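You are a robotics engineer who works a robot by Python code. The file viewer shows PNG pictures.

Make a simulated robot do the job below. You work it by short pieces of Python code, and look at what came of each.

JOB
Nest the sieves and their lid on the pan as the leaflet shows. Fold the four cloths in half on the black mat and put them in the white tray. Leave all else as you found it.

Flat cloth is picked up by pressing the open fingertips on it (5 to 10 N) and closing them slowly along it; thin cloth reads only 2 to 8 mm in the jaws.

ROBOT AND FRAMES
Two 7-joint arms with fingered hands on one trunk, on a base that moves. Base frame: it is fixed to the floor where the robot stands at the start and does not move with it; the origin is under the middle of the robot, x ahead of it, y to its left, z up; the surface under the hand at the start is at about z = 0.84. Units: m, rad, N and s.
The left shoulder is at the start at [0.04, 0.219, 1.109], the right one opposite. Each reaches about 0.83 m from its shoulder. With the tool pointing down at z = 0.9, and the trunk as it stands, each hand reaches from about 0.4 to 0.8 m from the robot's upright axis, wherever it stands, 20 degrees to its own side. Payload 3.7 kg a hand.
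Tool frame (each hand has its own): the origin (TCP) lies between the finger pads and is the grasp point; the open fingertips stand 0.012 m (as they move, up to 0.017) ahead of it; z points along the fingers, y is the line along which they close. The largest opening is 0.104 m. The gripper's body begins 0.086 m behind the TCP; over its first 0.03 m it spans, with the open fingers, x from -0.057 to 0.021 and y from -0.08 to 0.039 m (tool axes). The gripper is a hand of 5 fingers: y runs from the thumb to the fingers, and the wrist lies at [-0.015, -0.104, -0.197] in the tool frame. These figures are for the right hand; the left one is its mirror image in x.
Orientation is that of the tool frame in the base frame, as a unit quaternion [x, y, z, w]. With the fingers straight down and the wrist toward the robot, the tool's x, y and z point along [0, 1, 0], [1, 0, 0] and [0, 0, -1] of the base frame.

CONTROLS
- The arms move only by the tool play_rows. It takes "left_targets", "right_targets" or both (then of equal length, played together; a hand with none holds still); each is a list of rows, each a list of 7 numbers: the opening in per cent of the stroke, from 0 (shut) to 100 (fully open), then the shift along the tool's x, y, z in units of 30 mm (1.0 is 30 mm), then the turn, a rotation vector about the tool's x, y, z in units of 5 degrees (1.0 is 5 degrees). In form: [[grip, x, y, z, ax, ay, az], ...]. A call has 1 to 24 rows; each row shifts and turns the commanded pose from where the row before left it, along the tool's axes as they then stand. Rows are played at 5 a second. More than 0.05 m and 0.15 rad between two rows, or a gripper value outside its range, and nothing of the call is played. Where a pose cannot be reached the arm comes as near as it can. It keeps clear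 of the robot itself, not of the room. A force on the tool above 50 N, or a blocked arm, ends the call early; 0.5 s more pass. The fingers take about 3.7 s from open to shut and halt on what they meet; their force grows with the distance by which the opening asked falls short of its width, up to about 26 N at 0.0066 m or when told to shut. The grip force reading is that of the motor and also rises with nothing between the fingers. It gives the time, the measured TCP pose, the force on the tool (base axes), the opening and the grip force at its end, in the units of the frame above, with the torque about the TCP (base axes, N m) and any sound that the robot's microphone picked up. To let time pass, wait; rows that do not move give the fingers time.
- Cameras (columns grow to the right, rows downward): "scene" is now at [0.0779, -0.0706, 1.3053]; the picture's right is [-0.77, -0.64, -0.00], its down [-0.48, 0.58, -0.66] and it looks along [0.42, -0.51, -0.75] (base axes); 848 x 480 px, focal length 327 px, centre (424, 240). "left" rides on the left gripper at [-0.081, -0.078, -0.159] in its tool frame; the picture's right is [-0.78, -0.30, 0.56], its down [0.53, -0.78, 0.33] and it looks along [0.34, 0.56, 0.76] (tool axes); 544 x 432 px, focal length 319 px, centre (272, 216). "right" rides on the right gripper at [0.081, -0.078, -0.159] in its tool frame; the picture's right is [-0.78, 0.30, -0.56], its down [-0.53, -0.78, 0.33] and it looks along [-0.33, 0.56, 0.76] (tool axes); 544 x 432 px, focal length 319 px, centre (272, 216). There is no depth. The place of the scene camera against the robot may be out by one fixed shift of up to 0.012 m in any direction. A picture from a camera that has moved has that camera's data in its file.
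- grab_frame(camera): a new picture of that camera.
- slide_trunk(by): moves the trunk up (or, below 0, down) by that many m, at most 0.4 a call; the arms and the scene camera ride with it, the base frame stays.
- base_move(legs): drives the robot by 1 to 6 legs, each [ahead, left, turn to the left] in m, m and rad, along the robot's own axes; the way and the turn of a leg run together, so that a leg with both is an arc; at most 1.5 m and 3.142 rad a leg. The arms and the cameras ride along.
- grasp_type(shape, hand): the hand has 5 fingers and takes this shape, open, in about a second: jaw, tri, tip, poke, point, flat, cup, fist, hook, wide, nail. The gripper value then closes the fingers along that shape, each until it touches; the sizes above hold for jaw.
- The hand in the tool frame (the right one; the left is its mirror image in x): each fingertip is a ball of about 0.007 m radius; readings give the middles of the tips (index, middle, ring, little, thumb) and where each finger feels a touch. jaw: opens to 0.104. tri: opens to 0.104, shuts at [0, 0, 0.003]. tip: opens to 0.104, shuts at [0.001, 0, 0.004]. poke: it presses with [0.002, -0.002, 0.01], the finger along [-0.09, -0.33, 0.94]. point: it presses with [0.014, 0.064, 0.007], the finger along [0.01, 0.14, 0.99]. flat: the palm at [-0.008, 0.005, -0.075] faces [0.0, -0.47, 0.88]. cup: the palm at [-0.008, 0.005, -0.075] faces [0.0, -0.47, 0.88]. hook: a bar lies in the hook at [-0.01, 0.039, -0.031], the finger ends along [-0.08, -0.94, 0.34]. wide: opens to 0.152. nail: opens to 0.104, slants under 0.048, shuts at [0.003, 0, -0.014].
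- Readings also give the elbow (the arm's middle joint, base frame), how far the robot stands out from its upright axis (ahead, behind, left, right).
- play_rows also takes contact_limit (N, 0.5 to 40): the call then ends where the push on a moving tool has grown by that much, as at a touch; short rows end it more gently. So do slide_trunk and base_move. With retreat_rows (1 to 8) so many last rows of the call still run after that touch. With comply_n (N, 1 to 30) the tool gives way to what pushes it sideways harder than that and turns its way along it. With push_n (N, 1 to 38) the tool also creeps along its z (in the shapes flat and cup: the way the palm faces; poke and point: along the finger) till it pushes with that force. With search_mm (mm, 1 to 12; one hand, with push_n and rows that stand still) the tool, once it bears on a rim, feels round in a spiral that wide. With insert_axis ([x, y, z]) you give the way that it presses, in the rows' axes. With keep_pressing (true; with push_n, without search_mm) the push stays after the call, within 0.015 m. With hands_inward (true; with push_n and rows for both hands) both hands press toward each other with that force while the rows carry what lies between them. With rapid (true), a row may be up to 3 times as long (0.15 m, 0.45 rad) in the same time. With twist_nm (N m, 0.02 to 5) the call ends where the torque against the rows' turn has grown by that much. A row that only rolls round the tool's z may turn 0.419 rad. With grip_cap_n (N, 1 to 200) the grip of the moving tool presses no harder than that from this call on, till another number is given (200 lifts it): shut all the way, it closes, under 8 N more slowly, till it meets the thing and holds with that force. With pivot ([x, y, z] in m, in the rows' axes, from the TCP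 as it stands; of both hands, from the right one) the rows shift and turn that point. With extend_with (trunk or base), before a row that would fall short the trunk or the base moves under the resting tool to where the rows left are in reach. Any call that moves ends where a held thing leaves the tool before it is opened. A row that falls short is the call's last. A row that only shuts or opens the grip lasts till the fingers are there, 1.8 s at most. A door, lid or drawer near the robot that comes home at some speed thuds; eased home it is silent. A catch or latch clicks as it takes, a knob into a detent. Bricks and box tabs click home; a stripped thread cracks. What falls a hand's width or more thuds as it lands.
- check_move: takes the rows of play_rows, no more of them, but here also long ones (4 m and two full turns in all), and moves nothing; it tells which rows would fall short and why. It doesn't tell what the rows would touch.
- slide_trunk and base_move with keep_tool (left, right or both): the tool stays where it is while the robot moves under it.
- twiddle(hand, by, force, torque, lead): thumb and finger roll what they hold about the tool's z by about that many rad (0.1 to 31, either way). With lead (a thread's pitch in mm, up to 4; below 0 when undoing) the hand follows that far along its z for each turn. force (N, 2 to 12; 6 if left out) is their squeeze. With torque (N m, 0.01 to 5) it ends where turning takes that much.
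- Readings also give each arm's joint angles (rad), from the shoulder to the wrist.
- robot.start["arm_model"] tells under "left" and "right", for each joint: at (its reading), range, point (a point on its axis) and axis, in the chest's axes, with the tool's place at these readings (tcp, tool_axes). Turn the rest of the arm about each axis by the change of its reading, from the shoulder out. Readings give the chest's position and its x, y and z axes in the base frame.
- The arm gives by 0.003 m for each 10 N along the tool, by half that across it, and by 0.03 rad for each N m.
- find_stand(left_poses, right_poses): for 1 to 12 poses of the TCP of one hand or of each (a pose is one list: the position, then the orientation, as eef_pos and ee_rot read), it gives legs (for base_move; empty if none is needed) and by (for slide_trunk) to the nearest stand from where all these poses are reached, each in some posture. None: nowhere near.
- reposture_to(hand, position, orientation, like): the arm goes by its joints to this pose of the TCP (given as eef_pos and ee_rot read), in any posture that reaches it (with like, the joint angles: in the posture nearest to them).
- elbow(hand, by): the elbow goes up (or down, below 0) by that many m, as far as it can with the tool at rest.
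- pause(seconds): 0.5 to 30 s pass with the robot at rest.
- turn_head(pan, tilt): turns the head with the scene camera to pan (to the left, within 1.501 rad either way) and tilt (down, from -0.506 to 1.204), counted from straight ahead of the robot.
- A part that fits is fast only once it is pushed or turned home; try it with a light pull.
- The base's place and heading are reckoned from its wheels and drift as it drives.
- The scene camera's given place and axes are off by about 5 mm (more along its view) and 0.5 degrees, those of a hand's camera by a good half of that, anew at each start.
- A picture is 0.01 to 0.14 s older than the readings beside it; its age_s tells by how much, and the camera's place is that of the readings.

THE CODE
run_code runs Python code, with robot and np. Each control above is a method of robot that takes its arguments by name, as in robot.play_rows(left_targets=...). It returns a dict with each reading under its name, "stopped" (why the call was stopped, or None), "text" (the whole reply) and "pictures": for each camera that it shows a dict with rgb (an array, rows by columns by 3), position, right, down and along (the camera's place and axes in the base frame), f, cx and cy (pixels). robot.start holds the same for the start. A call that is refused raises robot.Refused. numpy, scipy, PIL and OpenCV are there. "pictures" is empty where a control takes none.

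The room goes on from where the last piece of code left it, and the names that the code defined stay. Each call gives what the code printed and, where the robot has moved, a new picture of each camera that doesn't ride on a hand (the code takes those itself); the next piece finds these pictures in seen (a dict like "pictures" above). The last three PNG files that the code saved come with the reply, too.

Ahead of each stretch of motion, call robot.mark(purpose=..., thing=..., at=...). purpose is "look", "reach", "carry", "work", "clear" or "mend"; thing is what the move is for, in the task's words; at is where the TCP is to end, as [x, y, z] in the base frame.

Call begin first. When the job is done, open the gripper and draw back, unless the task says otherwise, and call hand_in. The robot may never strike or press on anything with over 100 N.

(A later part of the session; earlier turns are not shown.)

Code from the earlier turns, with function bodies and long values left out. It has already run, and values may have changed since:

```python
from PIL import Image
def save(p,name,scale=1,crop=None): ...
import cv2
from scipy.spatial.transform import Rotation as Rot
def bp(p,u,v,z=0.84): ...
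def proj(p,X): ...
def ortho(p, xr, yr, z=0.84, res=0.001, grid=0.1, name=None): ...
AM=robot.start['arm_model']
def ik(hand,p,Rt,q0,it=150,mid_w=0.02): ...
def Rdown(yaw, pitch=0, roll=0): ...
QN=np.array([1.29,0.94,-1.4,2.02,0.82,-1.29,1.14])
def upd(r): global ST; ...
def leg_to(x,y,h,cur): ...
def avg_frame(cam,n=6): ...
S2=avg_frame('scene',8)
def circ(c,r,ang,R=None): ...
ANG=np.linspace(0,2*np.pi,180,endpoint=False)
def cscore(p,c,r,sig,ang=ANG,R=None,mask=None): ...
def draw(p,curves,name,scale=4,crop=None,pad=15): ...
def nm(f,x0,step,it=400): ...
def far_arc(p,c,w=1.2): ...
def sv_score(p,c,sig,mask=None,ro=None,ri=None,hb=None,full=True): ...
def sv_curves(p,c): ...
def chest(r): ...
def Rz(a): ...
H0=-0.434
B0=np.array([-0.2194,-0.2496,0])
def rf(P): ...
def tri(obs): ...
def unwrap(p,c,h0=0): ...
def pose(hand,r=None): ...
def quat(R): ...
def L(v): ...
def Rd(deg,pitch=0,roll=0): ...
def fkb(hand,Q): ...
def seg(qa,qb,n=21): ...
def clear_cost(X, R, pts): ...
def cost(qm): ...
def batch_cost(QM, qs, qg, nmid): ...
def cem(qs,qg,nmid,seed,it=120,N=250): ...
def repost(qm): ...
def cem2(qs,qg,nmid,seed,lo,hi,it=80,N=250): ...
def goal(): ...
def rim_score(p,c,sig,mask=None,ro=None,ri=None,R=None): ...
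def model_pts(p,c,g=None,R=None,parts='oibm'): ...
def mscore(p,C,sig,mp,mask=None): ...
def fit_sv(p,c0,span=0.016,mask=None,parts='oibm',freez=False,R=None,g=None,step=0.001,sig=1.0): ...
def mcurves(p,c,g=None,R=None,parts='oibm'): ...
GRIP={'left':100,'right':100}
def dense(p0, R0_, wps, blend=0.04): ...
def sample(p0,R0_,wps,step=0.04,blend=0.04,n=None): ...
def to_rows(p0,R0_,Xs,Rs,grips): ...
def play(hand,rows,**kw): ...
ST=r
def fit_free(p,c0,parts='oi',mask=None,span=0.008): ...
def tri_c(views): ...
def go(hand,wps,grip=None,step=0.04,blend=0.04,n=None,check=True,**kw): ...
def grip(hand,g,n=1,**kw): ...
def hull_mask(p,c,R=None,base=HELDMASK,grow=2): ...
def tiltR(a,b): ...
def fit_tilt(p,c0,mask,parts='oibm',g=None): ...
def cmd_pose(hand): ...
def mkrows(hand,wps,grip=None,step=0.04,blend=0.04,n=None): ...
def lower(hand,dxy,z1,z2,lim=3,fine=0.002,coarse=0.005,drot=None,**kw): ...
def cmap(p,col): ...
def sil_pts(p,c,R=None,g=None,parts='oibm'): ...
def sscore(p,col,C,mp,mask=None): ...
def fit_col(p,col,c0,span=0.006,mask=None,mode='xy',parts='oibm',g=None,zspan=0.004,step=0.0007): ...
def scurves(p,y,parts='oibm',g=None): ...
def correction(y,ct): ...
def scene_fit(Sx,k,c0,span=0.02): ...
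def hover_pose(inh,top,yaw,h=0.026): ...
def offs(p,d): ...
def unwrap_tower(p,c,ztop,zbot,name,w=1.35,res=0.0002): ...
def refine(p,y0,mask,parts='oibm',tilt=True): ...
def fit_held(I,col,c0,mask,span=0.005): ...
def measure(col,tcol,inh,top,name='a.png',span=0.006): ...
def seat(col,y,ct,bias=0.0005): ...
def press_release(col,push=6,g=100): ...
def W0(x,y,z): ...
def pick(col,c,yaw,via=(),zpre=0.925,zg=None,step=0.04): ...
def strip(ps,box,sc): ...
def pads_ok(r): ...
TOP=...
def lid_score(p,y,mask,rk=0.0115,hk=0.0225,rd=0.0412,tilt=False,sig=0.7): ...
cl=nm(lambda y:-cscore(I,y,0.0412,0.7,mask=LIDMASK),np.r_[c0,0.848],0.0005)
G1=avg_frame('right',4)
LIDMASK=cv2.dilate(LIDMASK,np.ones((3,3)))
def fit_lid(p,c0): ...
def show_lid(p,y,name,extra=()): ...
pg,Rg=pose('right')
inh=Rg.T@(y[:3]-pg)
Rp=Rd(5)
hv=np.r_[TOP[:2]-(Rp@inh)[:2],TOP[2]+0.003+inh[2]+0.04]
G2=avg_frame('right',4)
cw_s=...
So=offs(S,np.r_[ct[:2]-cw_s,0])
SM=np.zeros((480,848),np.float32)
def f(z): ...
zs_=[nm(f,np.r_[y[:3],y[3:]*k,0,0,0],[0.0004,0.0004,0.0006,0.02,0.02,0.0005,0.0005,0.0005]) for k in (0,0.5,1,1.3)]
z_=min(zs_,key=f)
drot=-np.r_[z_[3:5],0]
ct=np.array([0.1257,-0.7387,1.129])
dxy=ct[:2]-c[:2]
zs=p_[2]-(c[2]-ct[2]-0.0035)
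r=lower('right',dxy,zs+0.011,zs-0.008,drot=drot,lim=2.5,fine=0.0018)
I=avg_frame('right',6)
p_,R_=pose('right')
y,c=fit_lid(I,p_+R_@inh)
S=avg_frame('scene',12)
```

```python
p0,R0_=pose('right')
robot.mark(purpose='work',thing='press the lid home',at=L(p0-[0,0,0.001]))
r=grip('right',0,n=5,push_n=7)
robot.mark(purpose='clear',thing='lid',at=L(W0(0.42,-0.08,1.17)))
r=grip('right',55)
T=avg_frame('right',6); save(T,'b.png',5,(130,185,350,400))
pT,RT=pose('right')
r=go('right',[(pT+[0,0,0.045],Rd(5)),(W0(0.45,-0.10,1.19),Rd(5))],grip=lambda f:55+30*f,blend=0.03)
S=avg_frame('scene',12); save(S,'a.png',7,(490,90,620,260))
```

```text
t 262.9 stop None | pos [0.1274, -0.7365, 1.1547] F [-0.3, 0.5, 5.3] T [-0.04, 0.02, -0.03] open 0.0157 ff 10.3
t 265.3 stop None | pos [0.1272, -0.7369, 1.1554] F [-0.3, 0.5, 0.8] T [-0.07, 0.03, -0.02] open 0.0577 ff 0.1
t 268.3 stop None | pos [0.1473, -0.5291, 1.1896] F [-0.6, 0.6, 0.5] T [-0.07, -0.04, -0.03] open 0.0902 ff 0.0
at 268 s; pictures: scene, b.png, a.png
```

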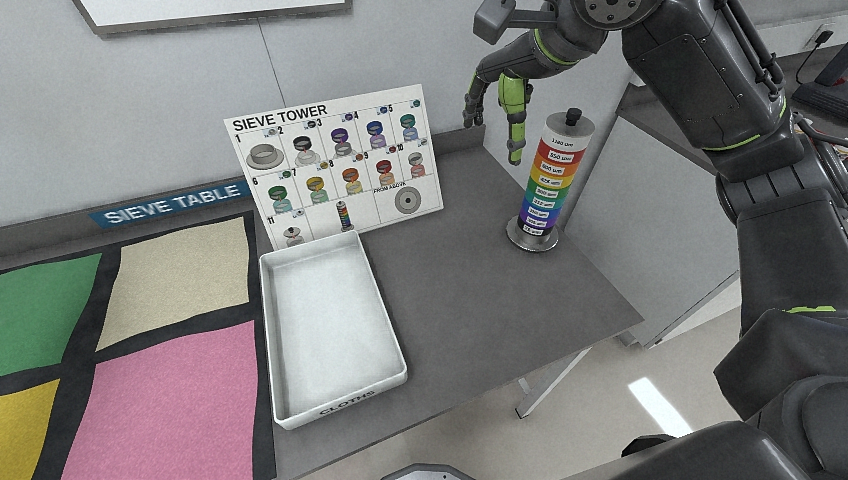

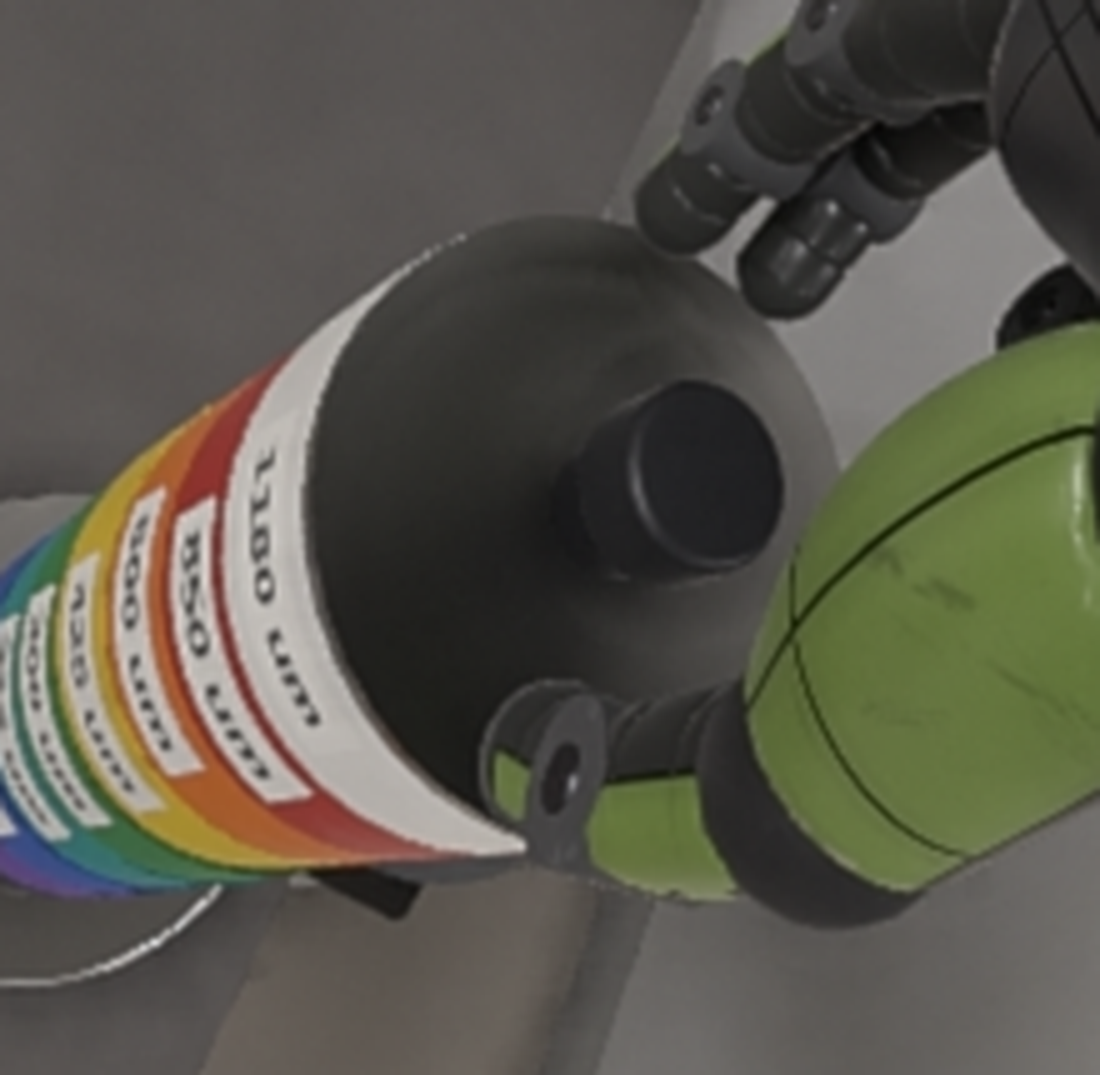

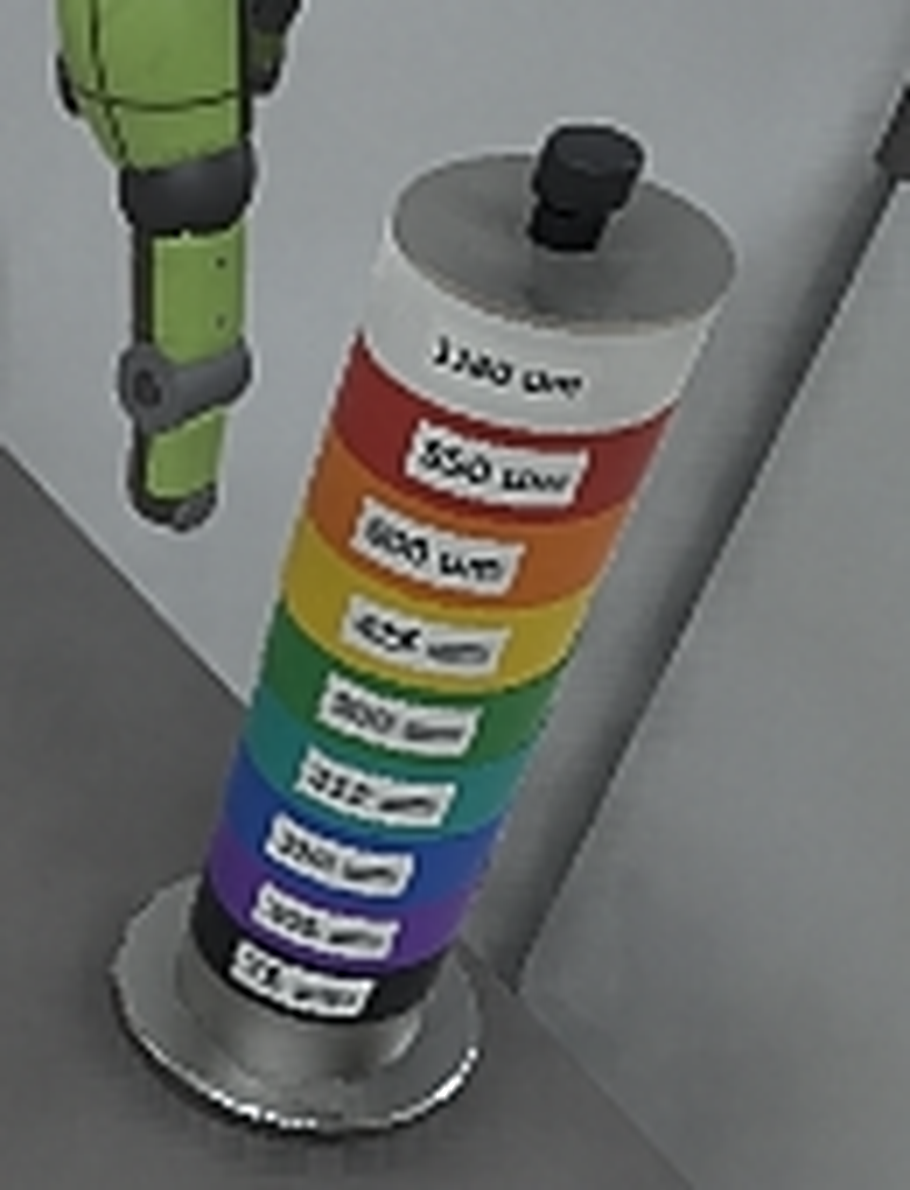

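```python
def orthoF(p,org,h,xr,yr,z=0.84,res=0.001,grid=0.1,name=None,marks=()):
    q=dict(p); Rm=Rz(-h); q['position']=Rm@(np.array(p['position'])-np.r_[org[:2],0])
    for k in ('right','down','along'): q[k]=Rm@np.array(p[k])
    q['cx']=p['cx']-0.5; q['cy']=p['cy']-0.5
    im=ortho(q,xr,yr,z,res,grid)
    for m in marks: cv2.circle(im,(int((yr[1]-m[1])/res),int((xr[1]-m[0])/res)),3,(255,0,0),-1)
    if name: Image.fromarray(im).save(name)
    return im
S=avg_frame('scene',8); So=offs(S,np.array([0.009,0.006,0]))
orthoF(So,B0,H0,(0.2,0.95),(-0.1,0.9),z=0.84,name='a.png')
print('tray rim',[rf(tri([(So,*a),(offs(Sb0,np.array([0.0095,0.005,0])),*b)])).round(3) for a,b,Sb0 in (((260,253),(138,238),S2),((357,231),(268,209),S2),((408,372),(298,385),S2),((280,424),(93,454),S2))])
save(S,'b.png',5,(245,220,425,440))
Lh=avg_frame('left',4); save(Lh,'c.png',2); print(ST['left_eef_pos'],rf(ST['left_eef_pos']))
```

```text
tray rim [array([0.622, 0.303, 0.897]), array([0.626, 0.098, 0.889]), array([0.299, 0.085, 0.862]), array([0.281, 0.283, 0.902])]
[0.4859, 0.0919, 1.1723] [0.49631046 0.60642087 1.1723    ]
at 268 s; pictures: a.png, b.png, c.png
```

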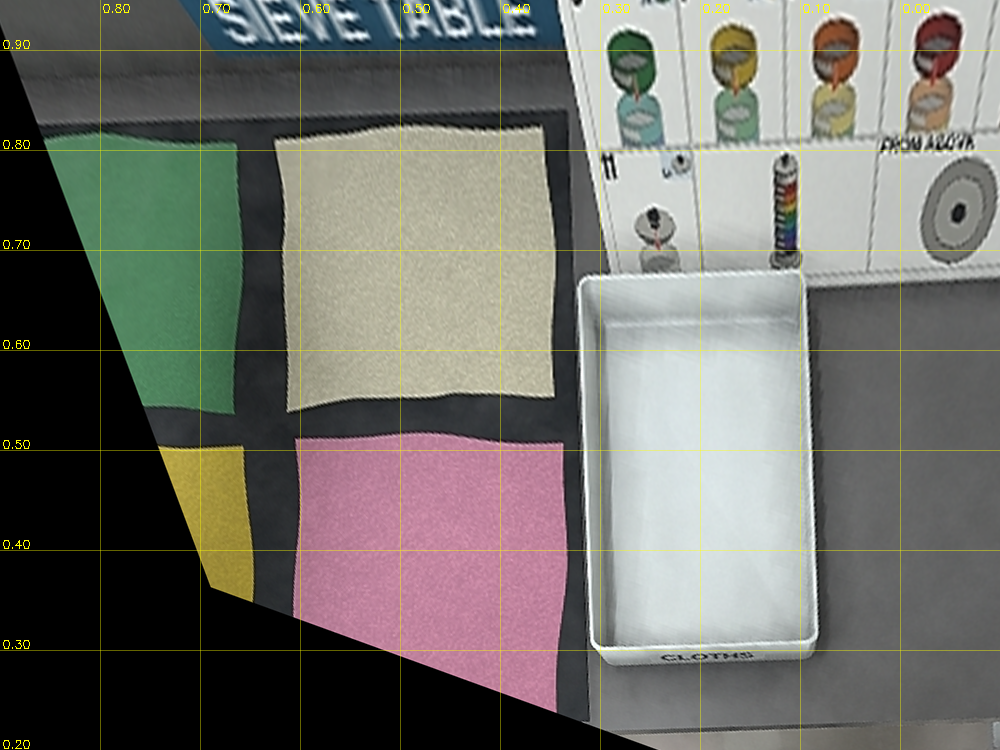

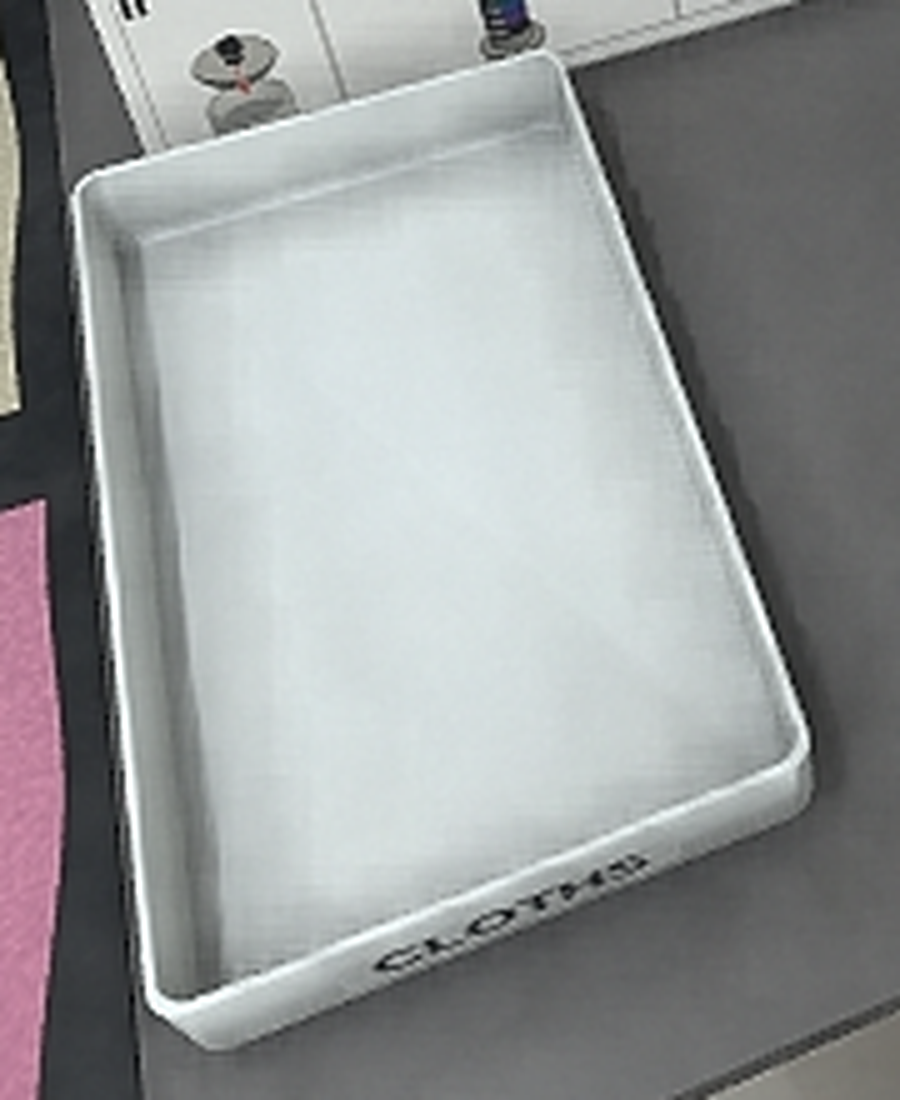

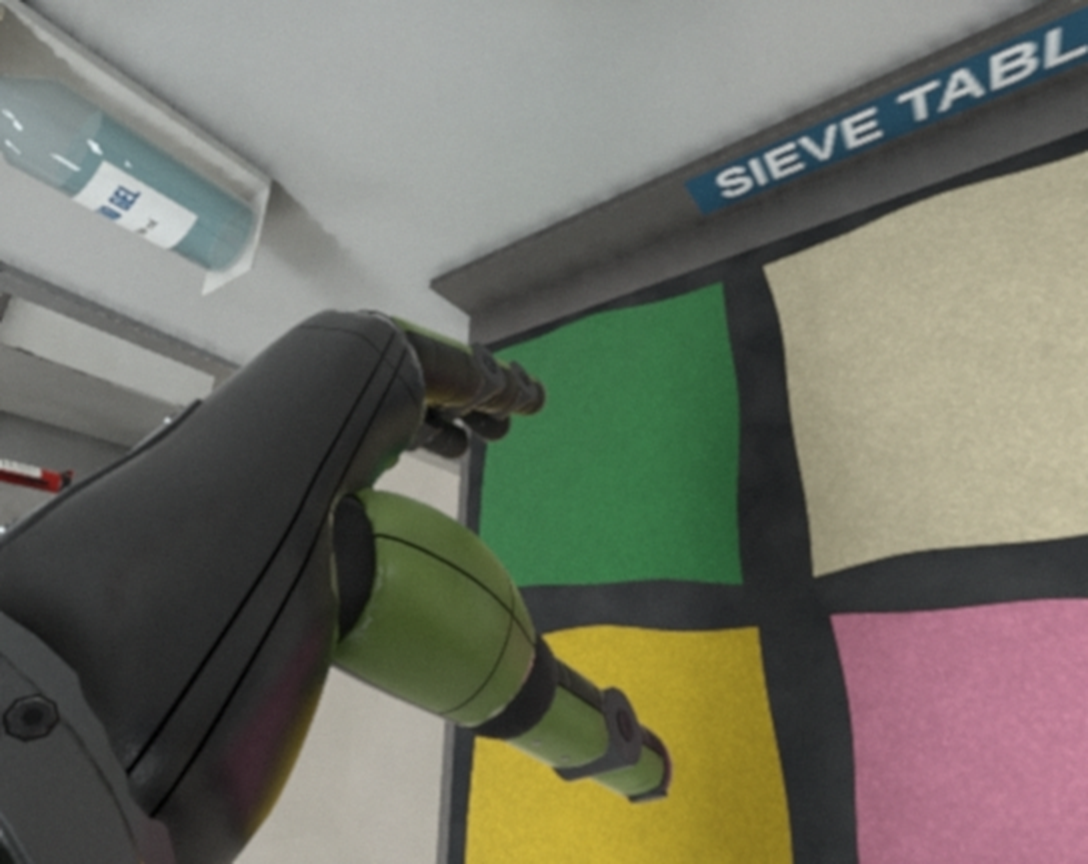

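```python
HT=-0.400; OT=W0(0.227,0.311,0)
def WT(x,y,z=0): return OT+Rz(HT)@np.array([x,y,0.])+[0,0,z]
def tf(P): return Rz(-HT)@(np.asarray(P,float)-OT)
def RT_(deg,pitch=0,roll=0): return Rdown(HT+np.radians(deg),np.radians(pitch),np.radians(roll))
def drive(x,y,deg,**kw):
    w=WT(x,y); leg=leg_to(w[0],w[1],HT+np.radians(deg),ST['robot x, y, heading']); print('leg',np.round(leg,3))
    r=upd(robot.base_move(legs=[leg],**kw)); b=r['robot x, y, heading']; print('t',r['clock'],r['stopped'],'at',tf([b[0],b[1],0]).round(3),round(np.degrees(b[2]-HT),1)); return r
robot.mark(purpose='reach',thing='pink cloth',at=L(WT(0.26,0.05,0.86)))
r=drive(-0.33,0.162,0)
r=upd(robot.turn_head(pan=0.0,tilt=0.95))
S=avg_frame('scene',8)
orthoF(S,OT,HT,(-0.05,0.7),(-0.3,0.7),z=0.842,name='a.png'); print({k:v for k,v in S.items() if k in('position','along')})
print(tf(ST['left_eef_pos']),tf(ST['right_eef_pos']))
```

```text
leg [-0.094  0.313  0.031]
t 270.5 None at [-0.324  0.166  0.   ] -0.6
{'position': array([-0.0201,  0.1744,  1.4208]), 'along': array([ 0.5332, -0.2315, -0.8137])}
[0.18448497 0.61899113 1.1722    ] [ 0.13185902 -0.08649256  1.19      ]
at 272 s; pictures: scene, a.png
```

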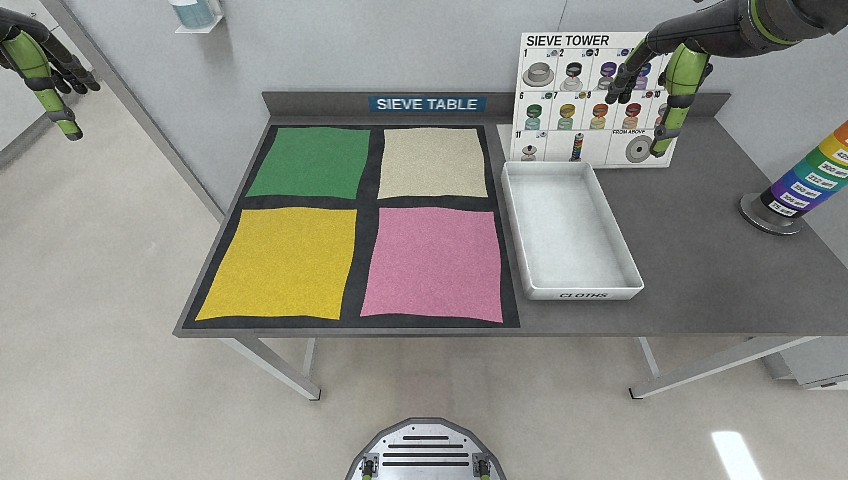

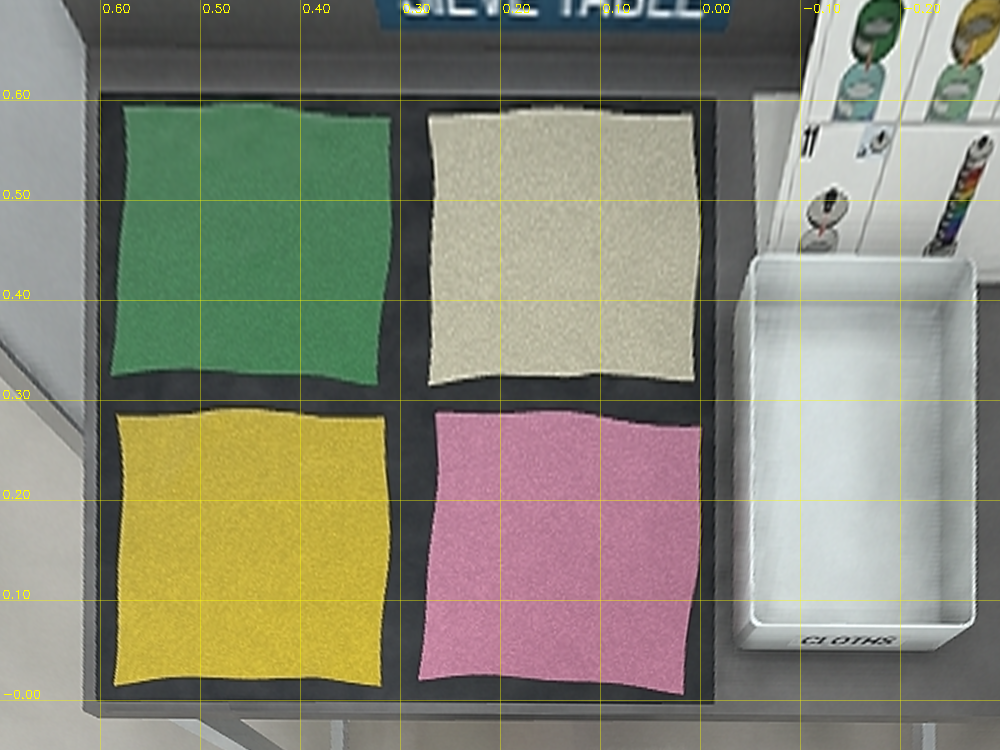

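```python
rgL=np.array(AM['left']['range'])
def mg(hand,q): g=np.array(AM[hand]['range']); return np.min(np.minimum(q-g[:,0],g[:,1]-q))
def reach(hand,P,yaw,st,pitch=0,zc=1.231):
    Rm=Rz(-np.radians(st[2])); p=Rm@(np.array(P)-[st[0],st[1],zc])
    q,ep,er=ik(hand,p,Rdown(np.radians(yaw-st[2]),np.radians(pitch)),QN,it=60)
    return (mg(hand,q) if ep<0.002 and er<0.02 else -1),p,q
for st in ((-0.21,0.165,-40),(-0.23,0.17,-40),(-0.17,0.25,-50),(-0.19,0.22,-48),(-0.19,0.19,-50)):
    for yl,yr in ((-90,-90),(-85,-70)):
        out=[]
        for y,z in ((-0.215,1.06),(-0.215,0.99),(-0.085,0.865),(-0.03,1.06),(-0.03,0.99),(-0.16,0.865)):
            out.append('%5.2f/%5.2f'%(reach('left',(0.347,y,z),yl,st)[0],reach('right',(0.117,y,z),yr,st)[0]))
        print(st,(yl,yr),' '.join(out))
for zz in (0.15,0.25,0.3): print('base outline',zz,[ (Rz(-ST['robot x, y, heading'][2])@(bp(S,u,v,zz)-np.r_[ST['robot x, y, heading'][:2],0]))[:2].round(3).tolist() for u,v in ((440,418),(470,431),(497,458),(507,480),(345,480))])
print('legs',tf(bp(S,318,399,0)).round(3),tf(bp(S,633,397,0)).round(3))
```

```text
(-0.21, 0.165, -40) (-90, -90)  0.63/ 0.34  0.62/ 0.31  1.02/ 0.15  0.84/ 0.20  0.96/ 0.19  0.76/ 0.20
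(-0.21, 0.165, -40) (-85, -70)  0.65/ 0.40  0.65/ 0.38  1.04/ 0.19  0.86/ 0.30  0.93/ 0.29  0.78/ 0.27
(-0.23, 0.17, -40) (-90, -90)  0.51/ 0.34  0.50/ 0.32  0.98/ 0.16  0.82/ 0.19  0.94/ 0.18  0.69/ 0.21
(-0.23, 0.17, -40) (-85, -70)  0.58/ 0.41  0.57/ 0.39  1.00/ 0.22  0.85/ 0.29  0.97/ 0.28  0.72/ 0.30
(-0.17, 0.25, -50) (-90, -90)  0.66/ 0.38  0.65/ 0.37  1.07/ 0.20  0.87/ 0.33  0.87/ 0.32  0.80/ 0.28
(-0.17, 0.25, -50) (-85, -70)  0.68/ 0.48  0.67/ 0.47  1.08/ 0.29  0.83/ 0.43  0.84/ 0.37  0.82/ 0.42
(-0.19, 0.22, -48) (-90, -90)  0.70/ 0.37  0.69/ 0.35  1.10/ 0.18  0.87/ 0.25  0.89/ 0.24  0.83/ 0.25
(-0.19, 0.22, -48) (-85, -70)  0.72/ 0.46  0.71/ 0.45  1.11/ 0.26  0.85/ 0.36  0.86/ 0.36  0.85/ 0.37
(-0.19, 0.19, -50) (-90, -90)  0.85/ 0.37  0.89/ 0.35  1.08/ 0.16  0.78/ 0.15  0.78/ 0.14  1.01/ 0.23
(-0.19, 0.19, -50) (-85, -70)  0.87/ 0.46  0.90/ 0.43  1.04/ 0.23  0.74/ 0.26  0.74/ 0.24  1.02/ 0.33
base outline 0.15 [[0.261, -0.055], [0.222, -0.155], [0.147, -0.237], [0.089, -0.261], [0.089, 0.247]]
base outline 0.25 [[0.249, -0.051], [0.213, -0.143], [0.143, -0.218], [0.091, -0.24], [0.09, 0.228]]
base outline 0.3 [[0.243, -0.049], [0.208, -0.137], [0.142, -0.209], [0.091, -0.23], [0.091, 0.218]]
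legs [0.025 0.582 0.   ] [ 0.022 -0.67   0.   ]
at 272 s; pictures: none, as the robot has not moved
```

```python
SOFF=Rz(HT)@np.array([0.006,0.009,0.0])
Sn=offs(S,SOFF)
save(S,'b.png',6,(490,150,660,310))
# drift between the two stands from points on the mat plane
for a,b in (((257,211.5),(484,125)),((245,218.5),(477.5,129)),((254,320),(494,212.5))):
    print(tf(bp(So,*a,0.842)).round(3),tf(bp(Sn,*b,0.842)).round(3))
for a,b in (((261,253),(504,162.5)),((356,231),(589.5,162.5)),((407,373),(643,287)),((277,421),(528,288))):
    print('rim',tf(tri([(So,*a),(Sn,*b)])).round(3),tf(bp(Sn,*b,0.893)).round(3))
CCOL=dict(pink=(190,125,155),beige=(185,182,158),yellow=(200,175,55),green=(70,135,85))
def cloth_mask(im,col):
    hsv=cv2.cvtColor(cv2.GaussianBlur(im,(3,3),0),cv2.COLOR_RGB2HSV).astype(int); h,s,v=hsv[...,0],hsv[...,1],hsv[...,2]
    if col=='pink': m=(h>150)&(h<178)&(s>45)&(v>85)
    elif col=='yellow': m=(h>18)&(h<32)&(s>110)&(v>95)
    elif col=='green': m=(h>55)&(h<80)&(s>70)&(v>70)
    else: m=(h>15)&(h<40)&(s>14)&(s<80)&(v>110)
    return m.astype(np.uint8)
def cloth_outline(p,col,z=0.843,xr=(-0.05,0.7),yr=(-0.3,0.7),res=0.001):
    im=orthoF(p,OT,HT,xr,yr,z=z,res=res,grid=0); m=cv2.morphologyEx(cloth_mask(im,col),cv2.MORPH_OPEN,np.ones((5,5)))
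    m=cv2.morphologyEx(m,cv2.MORPH_CLOSE,np.ones((5,5)))
    cs,_=cv2.findContours(m,cv2.RETR_EXTERNAL,cv2.CHAIN_APPROX_NONE); c=max(cs,key=cv2.contourArea)[:,0].astype(float)
    C=np.c_[xr[1]-c[:,1]*res,yr[1]-c[:,0]*res]
    cor={k:C[np.argmax(C@d)] for k,d in dict(FL=(1,1),FR=(1,-1),NR=(-1,-1),NL=(-1,1)).items()}
    return C,cor
def edge_mid(C,a,b):
    d=(b-a)/np.linalg.norm(b-a); m=(a+b)/2; k=(np.abs((C-m)@d)<0.004)&(np.linalg.norm(C-m,axis=1)<0.04); return C[k].mean(0)
for col in CCOL:
    C,cor=cloth_outline(Sn,col); print(col,{k:v.round(3).tolist() for k,v in cor.items()},'L',edge_mid(C,cor['NL'],cor['FL']).round(3),'R',edge_mid(C,cor['NR'],cor['FR']).round(3))
```

```text
[ 0.601 -0.008  0.842] [ 0.61  -0.008  0.842]
[0.585 0.021 0.842] [0.591 0.013 0.842]
[0.279 0.016 0.842] [0.277 0.007 0.842]
rim [ 0.398 -0.024  0.891] [ 0.39  -0.023  0.893]
rim [ 0.385 -0.224  0.897] [ 0.388 -0.227  0.893]
rim [ 0.055 -0.224  0.892] [ 0.057 -0.223  0.893]
rim [ 0.063 -0.02   0.881] [ 0.057 -0.015  0.893]
pink {'FL': [0.293, 0.273], 'FR': [0.278, 0.009], 'NR': [0.013, 0.026], 'NL': [0.027, 0.291]} L [0.159 0.28 ] R [0.145 0.011]
beige {'FL': [0.589, 0.278], 'FR': [0.59, 0.018], 'NR': [0.325, 0.018], 'NL': [0.321, 0.278]} L [0.455 0.278] R [0.457 0.01 ]
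yellow {'FL': [0.29, 0.588], 'FR': [0.288, 0.329], 'NR': [0.02, 0.331], 'NL': [0.024, 0.594]} L [0.156 0.589] R [0.153 0.32 ]
green {'FL': [0.594, 0.58], 'FR': [0.581, 0.32], 'NR': [0.32, 0.333], 'NL': [0.335, 0.598]} L [0.464 0.588] R [0.45  0.319]
at 272 s; pictures: b.png
```

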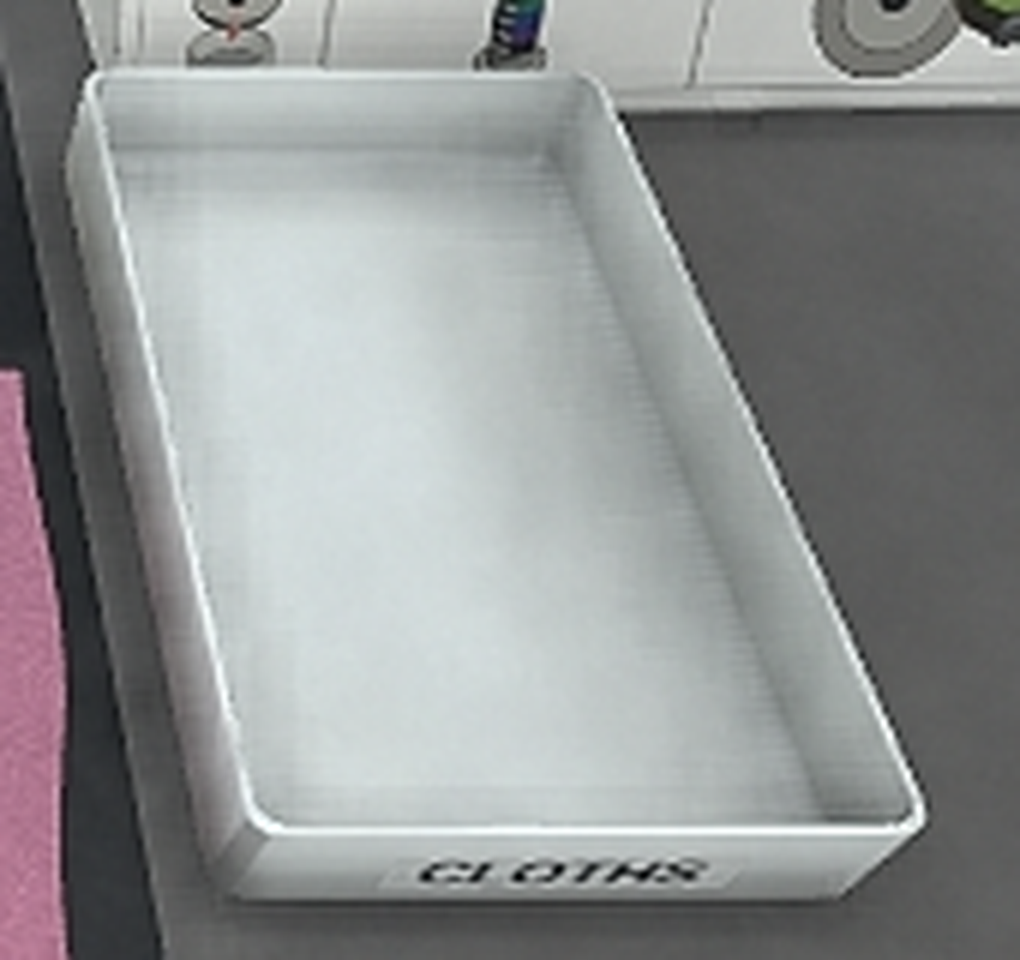

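```python
def brief2(r):
    print('t',r['clock'],'stop',r['stopped'])
    for h in ('left','right'): print('  ',h,'T-pos',tf(r[h+'_eef_pos']).round(4),'F',r[h+'_contact_force'],'open',r[h+'_opening'],'ff',r[h+'_finger_force'],'touch',r.get(h+'_touch'))
def rows2(wl,wr,grip=None,step=0.04,blend=0.04,n=None):
    cp={h:cmd_pose(h) for h in ('left','right')}; W=dict(left=wl,right=wr)
    if n is None: n=max(len(sample(*cp[h],W[h],step,blend)[0]) for h in W)
    out={}
    for h in W:
        Xs,Rs,fr=sample(*cp[h],W[h],step,blend,n); g=GRIP[h] if grip is None else (grip[h] if isinstance(grip,dict) else grip)
        out[h]=to_rows(*cp[h],Xs,Rs,[g(f) for f in fr] if callable(g) else [g]*n)
    return out
def play2(rw,check=True,**kw):
    n=len(rw['left'])
    if check:
        c=robot.check_move(left_targets=rw['left'][:24],right_targets=rw['right'][:24])
        if 'every row is in reach' not in c['text']: print('CHECK',c['text']); raise RuntimeError('out of reach')
    for i in range(0,n,24):
        r=upd(robot.play_rows(left_targets=rw['left'][i:i+24],right_targets=rw['right'][i:i+24],**kw))
        for h in rw: GRIP[h]=rw[h][i:i+24][-1][0]
        if r['stopped']: break
    brief2(r); return r
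def go2(wl,wr,grip=None,step=0.04,blend=0.04,n=None,**kw): return play2(rows2(wl,wr,grip,step,blend,n),**kw)
def grip2(gs,**kw):
    rw=[[g,0,0,0,0,0,0] for g in gs]; return play2(dict(left=rw,right=[list(a) for a in rw]),check=False,**kw)
def hand_pics(n=3,name='a.png'):
    a,b=avg_frame('left',n),avg_frame('right',n)
    Image.fromarray(np.hstack([a['rgb'],b['rgb']])).resize((1414,562),Image.BICUBIC).save(name); return a,b
PL=np.array([0.158,0.255]); PR=np.array([0.146,0.036]); YL,YR=-13,7
robot.mark(purpose='reach',thing='pink cloth',at=L(WT(*PR,0.857)))
r=upd(robot.grasp_type(shape='tri',hand='left')); print(r['left_fingertips'])
r=go2([(WT(*PL,0.96),RT_(YL)),(WT(*PL,0.89),RT_(YL))],[(WT(*PR,0.98),RT_(YR)),(WT(*PR,0.89),RT_(YR))],grip=lambda f:max(42,90-75*f))
print(r['left_joint angles'],r['right_joint angles'])
A,B=hand_pics()
im=np.hstack([orthoF(p,OT,HT,(-0.05,0.62),(-0.1,0.5),z=0.843,res=0.001) for p in (A,B)]); Image.fromarray(im).save('b.png')
```

```text
[[-0.0091, 0.0586, 0.0033], [0.0086, 0.0589, 0.0045], [0.0249, -0.0064, -0.05], [0.0368, -0.0079, -0.0566], [0.0001, -0.0596, 0.0018]]
t 276.8 stop None
   left T-pos [0.1592 0.2557 0.8904] F [0.2, 0.1, 0.9] open 0.0426 ff 0.0 touch None
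   right T-pos [0.1462 0.0357 0.8907] F [-0.4, 0.5, 0.6] open 0.0432 ff 0.0 touch None
[1.279, 0.675, -1.702, 1.932, 0.606, -1.122, 1.306] [0.827, 0.712, -1.168, 2.005, 0.469, -1.34, 1.051]
at 277 s; pictures: scene, a.png, b.png
```

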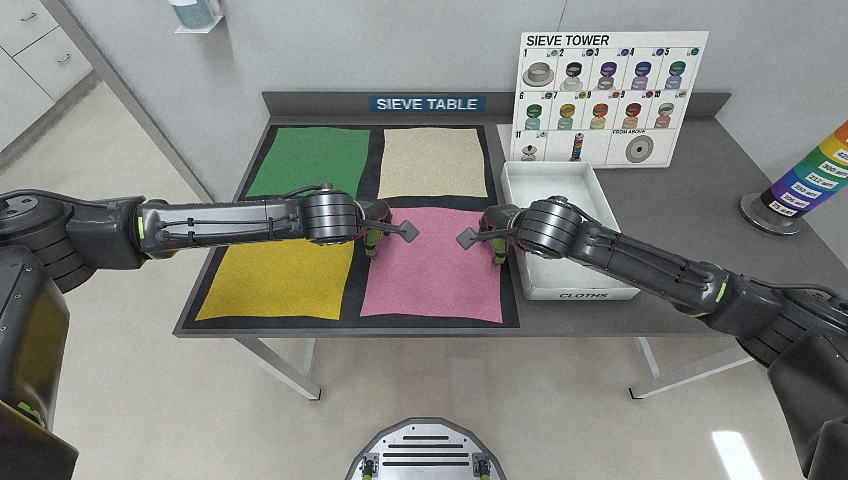

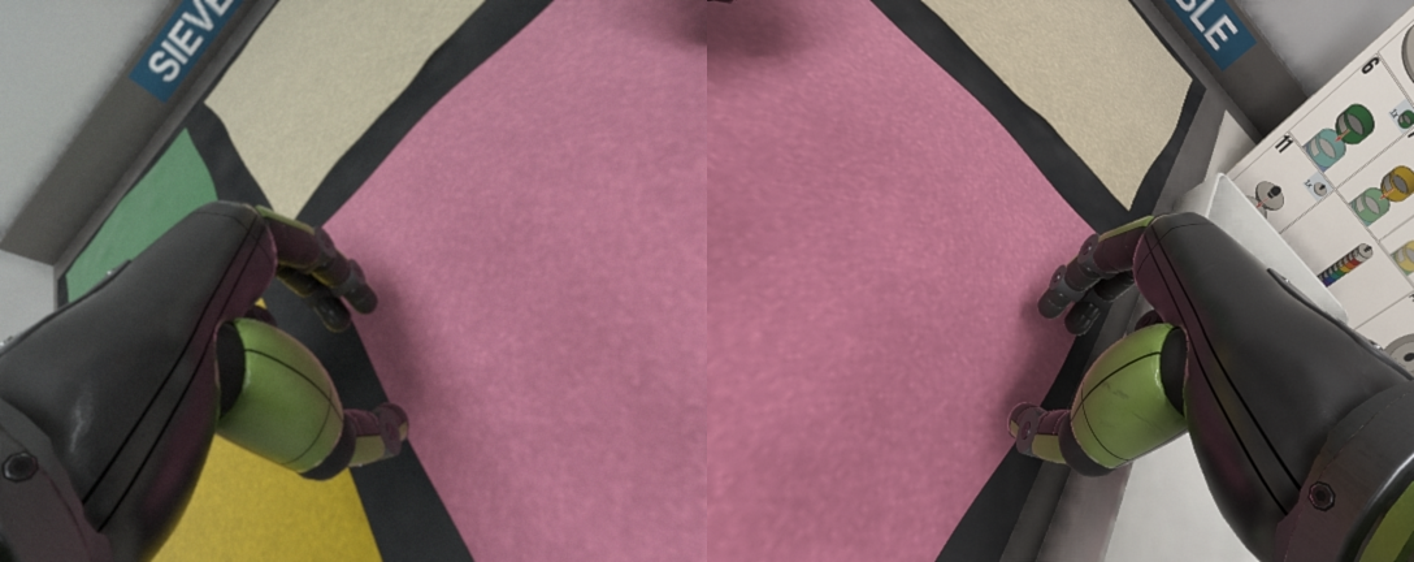

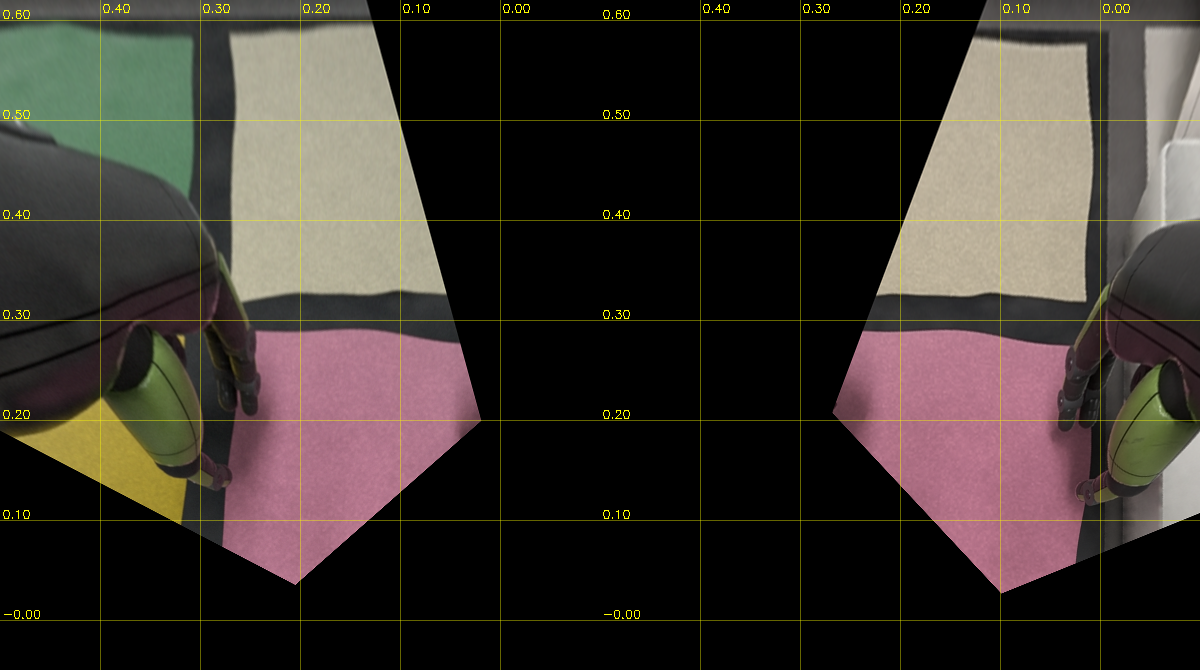

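```python
import inspect
print(ST['text'])
a,b=hand_pics(3,'a.png')
S=avg_frame('scene',3); save(S,'s.png',2)
for h in ('left','right'):
    print(h,np.round([tf(t) for t in ST[h+'_fingertips']],4))
```

```text
clock: 276.8
left_eef_pos: [0.3635, 0.1106, 0.8904]
left_ee_rot: [0.889, 0.457, -0.001, -0.001]
left_contact_force: [0.2, 0.1, 0.9]
left_wrist_torque: [0.04, 0.07, -0.01]
left_opening: 0.0426
left_finger_force: 0.0
left_shape: tri
left_fingertips: [[-0.0088, 0.0294, 0.0041], [0.0097, 0.0287, 0.0045], [0.025, -0.0064, -0.0548], [0.0358, -0.0089, -0.0613], [0.0, -0.0303, 0.0028]]
left_joint angles: [1.279, 0.675, -1.702, 1.932, 0.606, -1.122, 1.306]
left_elbow: [0.3069, 0.47, 1.1562]
right_eef_pos: [0.2659, -0.0869, 0.8907]
right_ee_rot: [0.798, 0.602, -0.001, 0.0]
right_contact_force: [-0.4, 0.5, 0.6]
right_wrist_torque: [-0.08, -0.01, -0.02]
right_opening: 0.0432
right_finger_force: 0.0
right_shape: tri
right_fingertips: [[0.0089, 0.0293, 0.0038], [-0.0097, 0.0293, 0.0038], [-0.0252, -0.0068, -0.056], [-0.0358, -0.0079, -0.0622], [0.0011, -0.0293, 0.0034]]
right_joint angles: [0.827, 0.712, -1.168, 2.005, 0.469, -1.34, 1.051]
right_elbow: [-0.0691, -0.255, 1.0679]
left joints allow a turn about the tool's z of: [0.698, -2.094]
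right joints allow a turn about the tool's z of: [1.92, -3.665]
trunk travel left (down, up): [-0.47, 0.001]
robot x, y, heading: [-0.1168, 0.2159, -0.41]
stands out: [0.55, 0.29, 0.47, 0.48]
chest position: [-0.1138, 0.2137, 1.2325]
chest axes: [[0.9178, -0.3969, -0.0026], [0.3969, 0.9178, 0.0001], [0.0024, -0.0011, 1.0]]
head pan, tilt: [0.0, 0.948]
left [[-0.1521  0.0359  0.0041]
 [-0.1348  0.0424  0.0045]
 [-0.107   0.0161 -0.0548]
 [-0.0961  0.018  -0.0613]
 [-0.1208 -0.0157  0.0028]]
right [[-0.1358  0.0427  0.0038]
 [-0.1529  0.0354  0.0038]
 [-0.1531 -0.0038 -0.056 ]
 [-0.1625 -0.009  -0.0622]
 [-0.1201 -0.0143  0.0034]]
at 277 s; pictures: a.png, s.png
```

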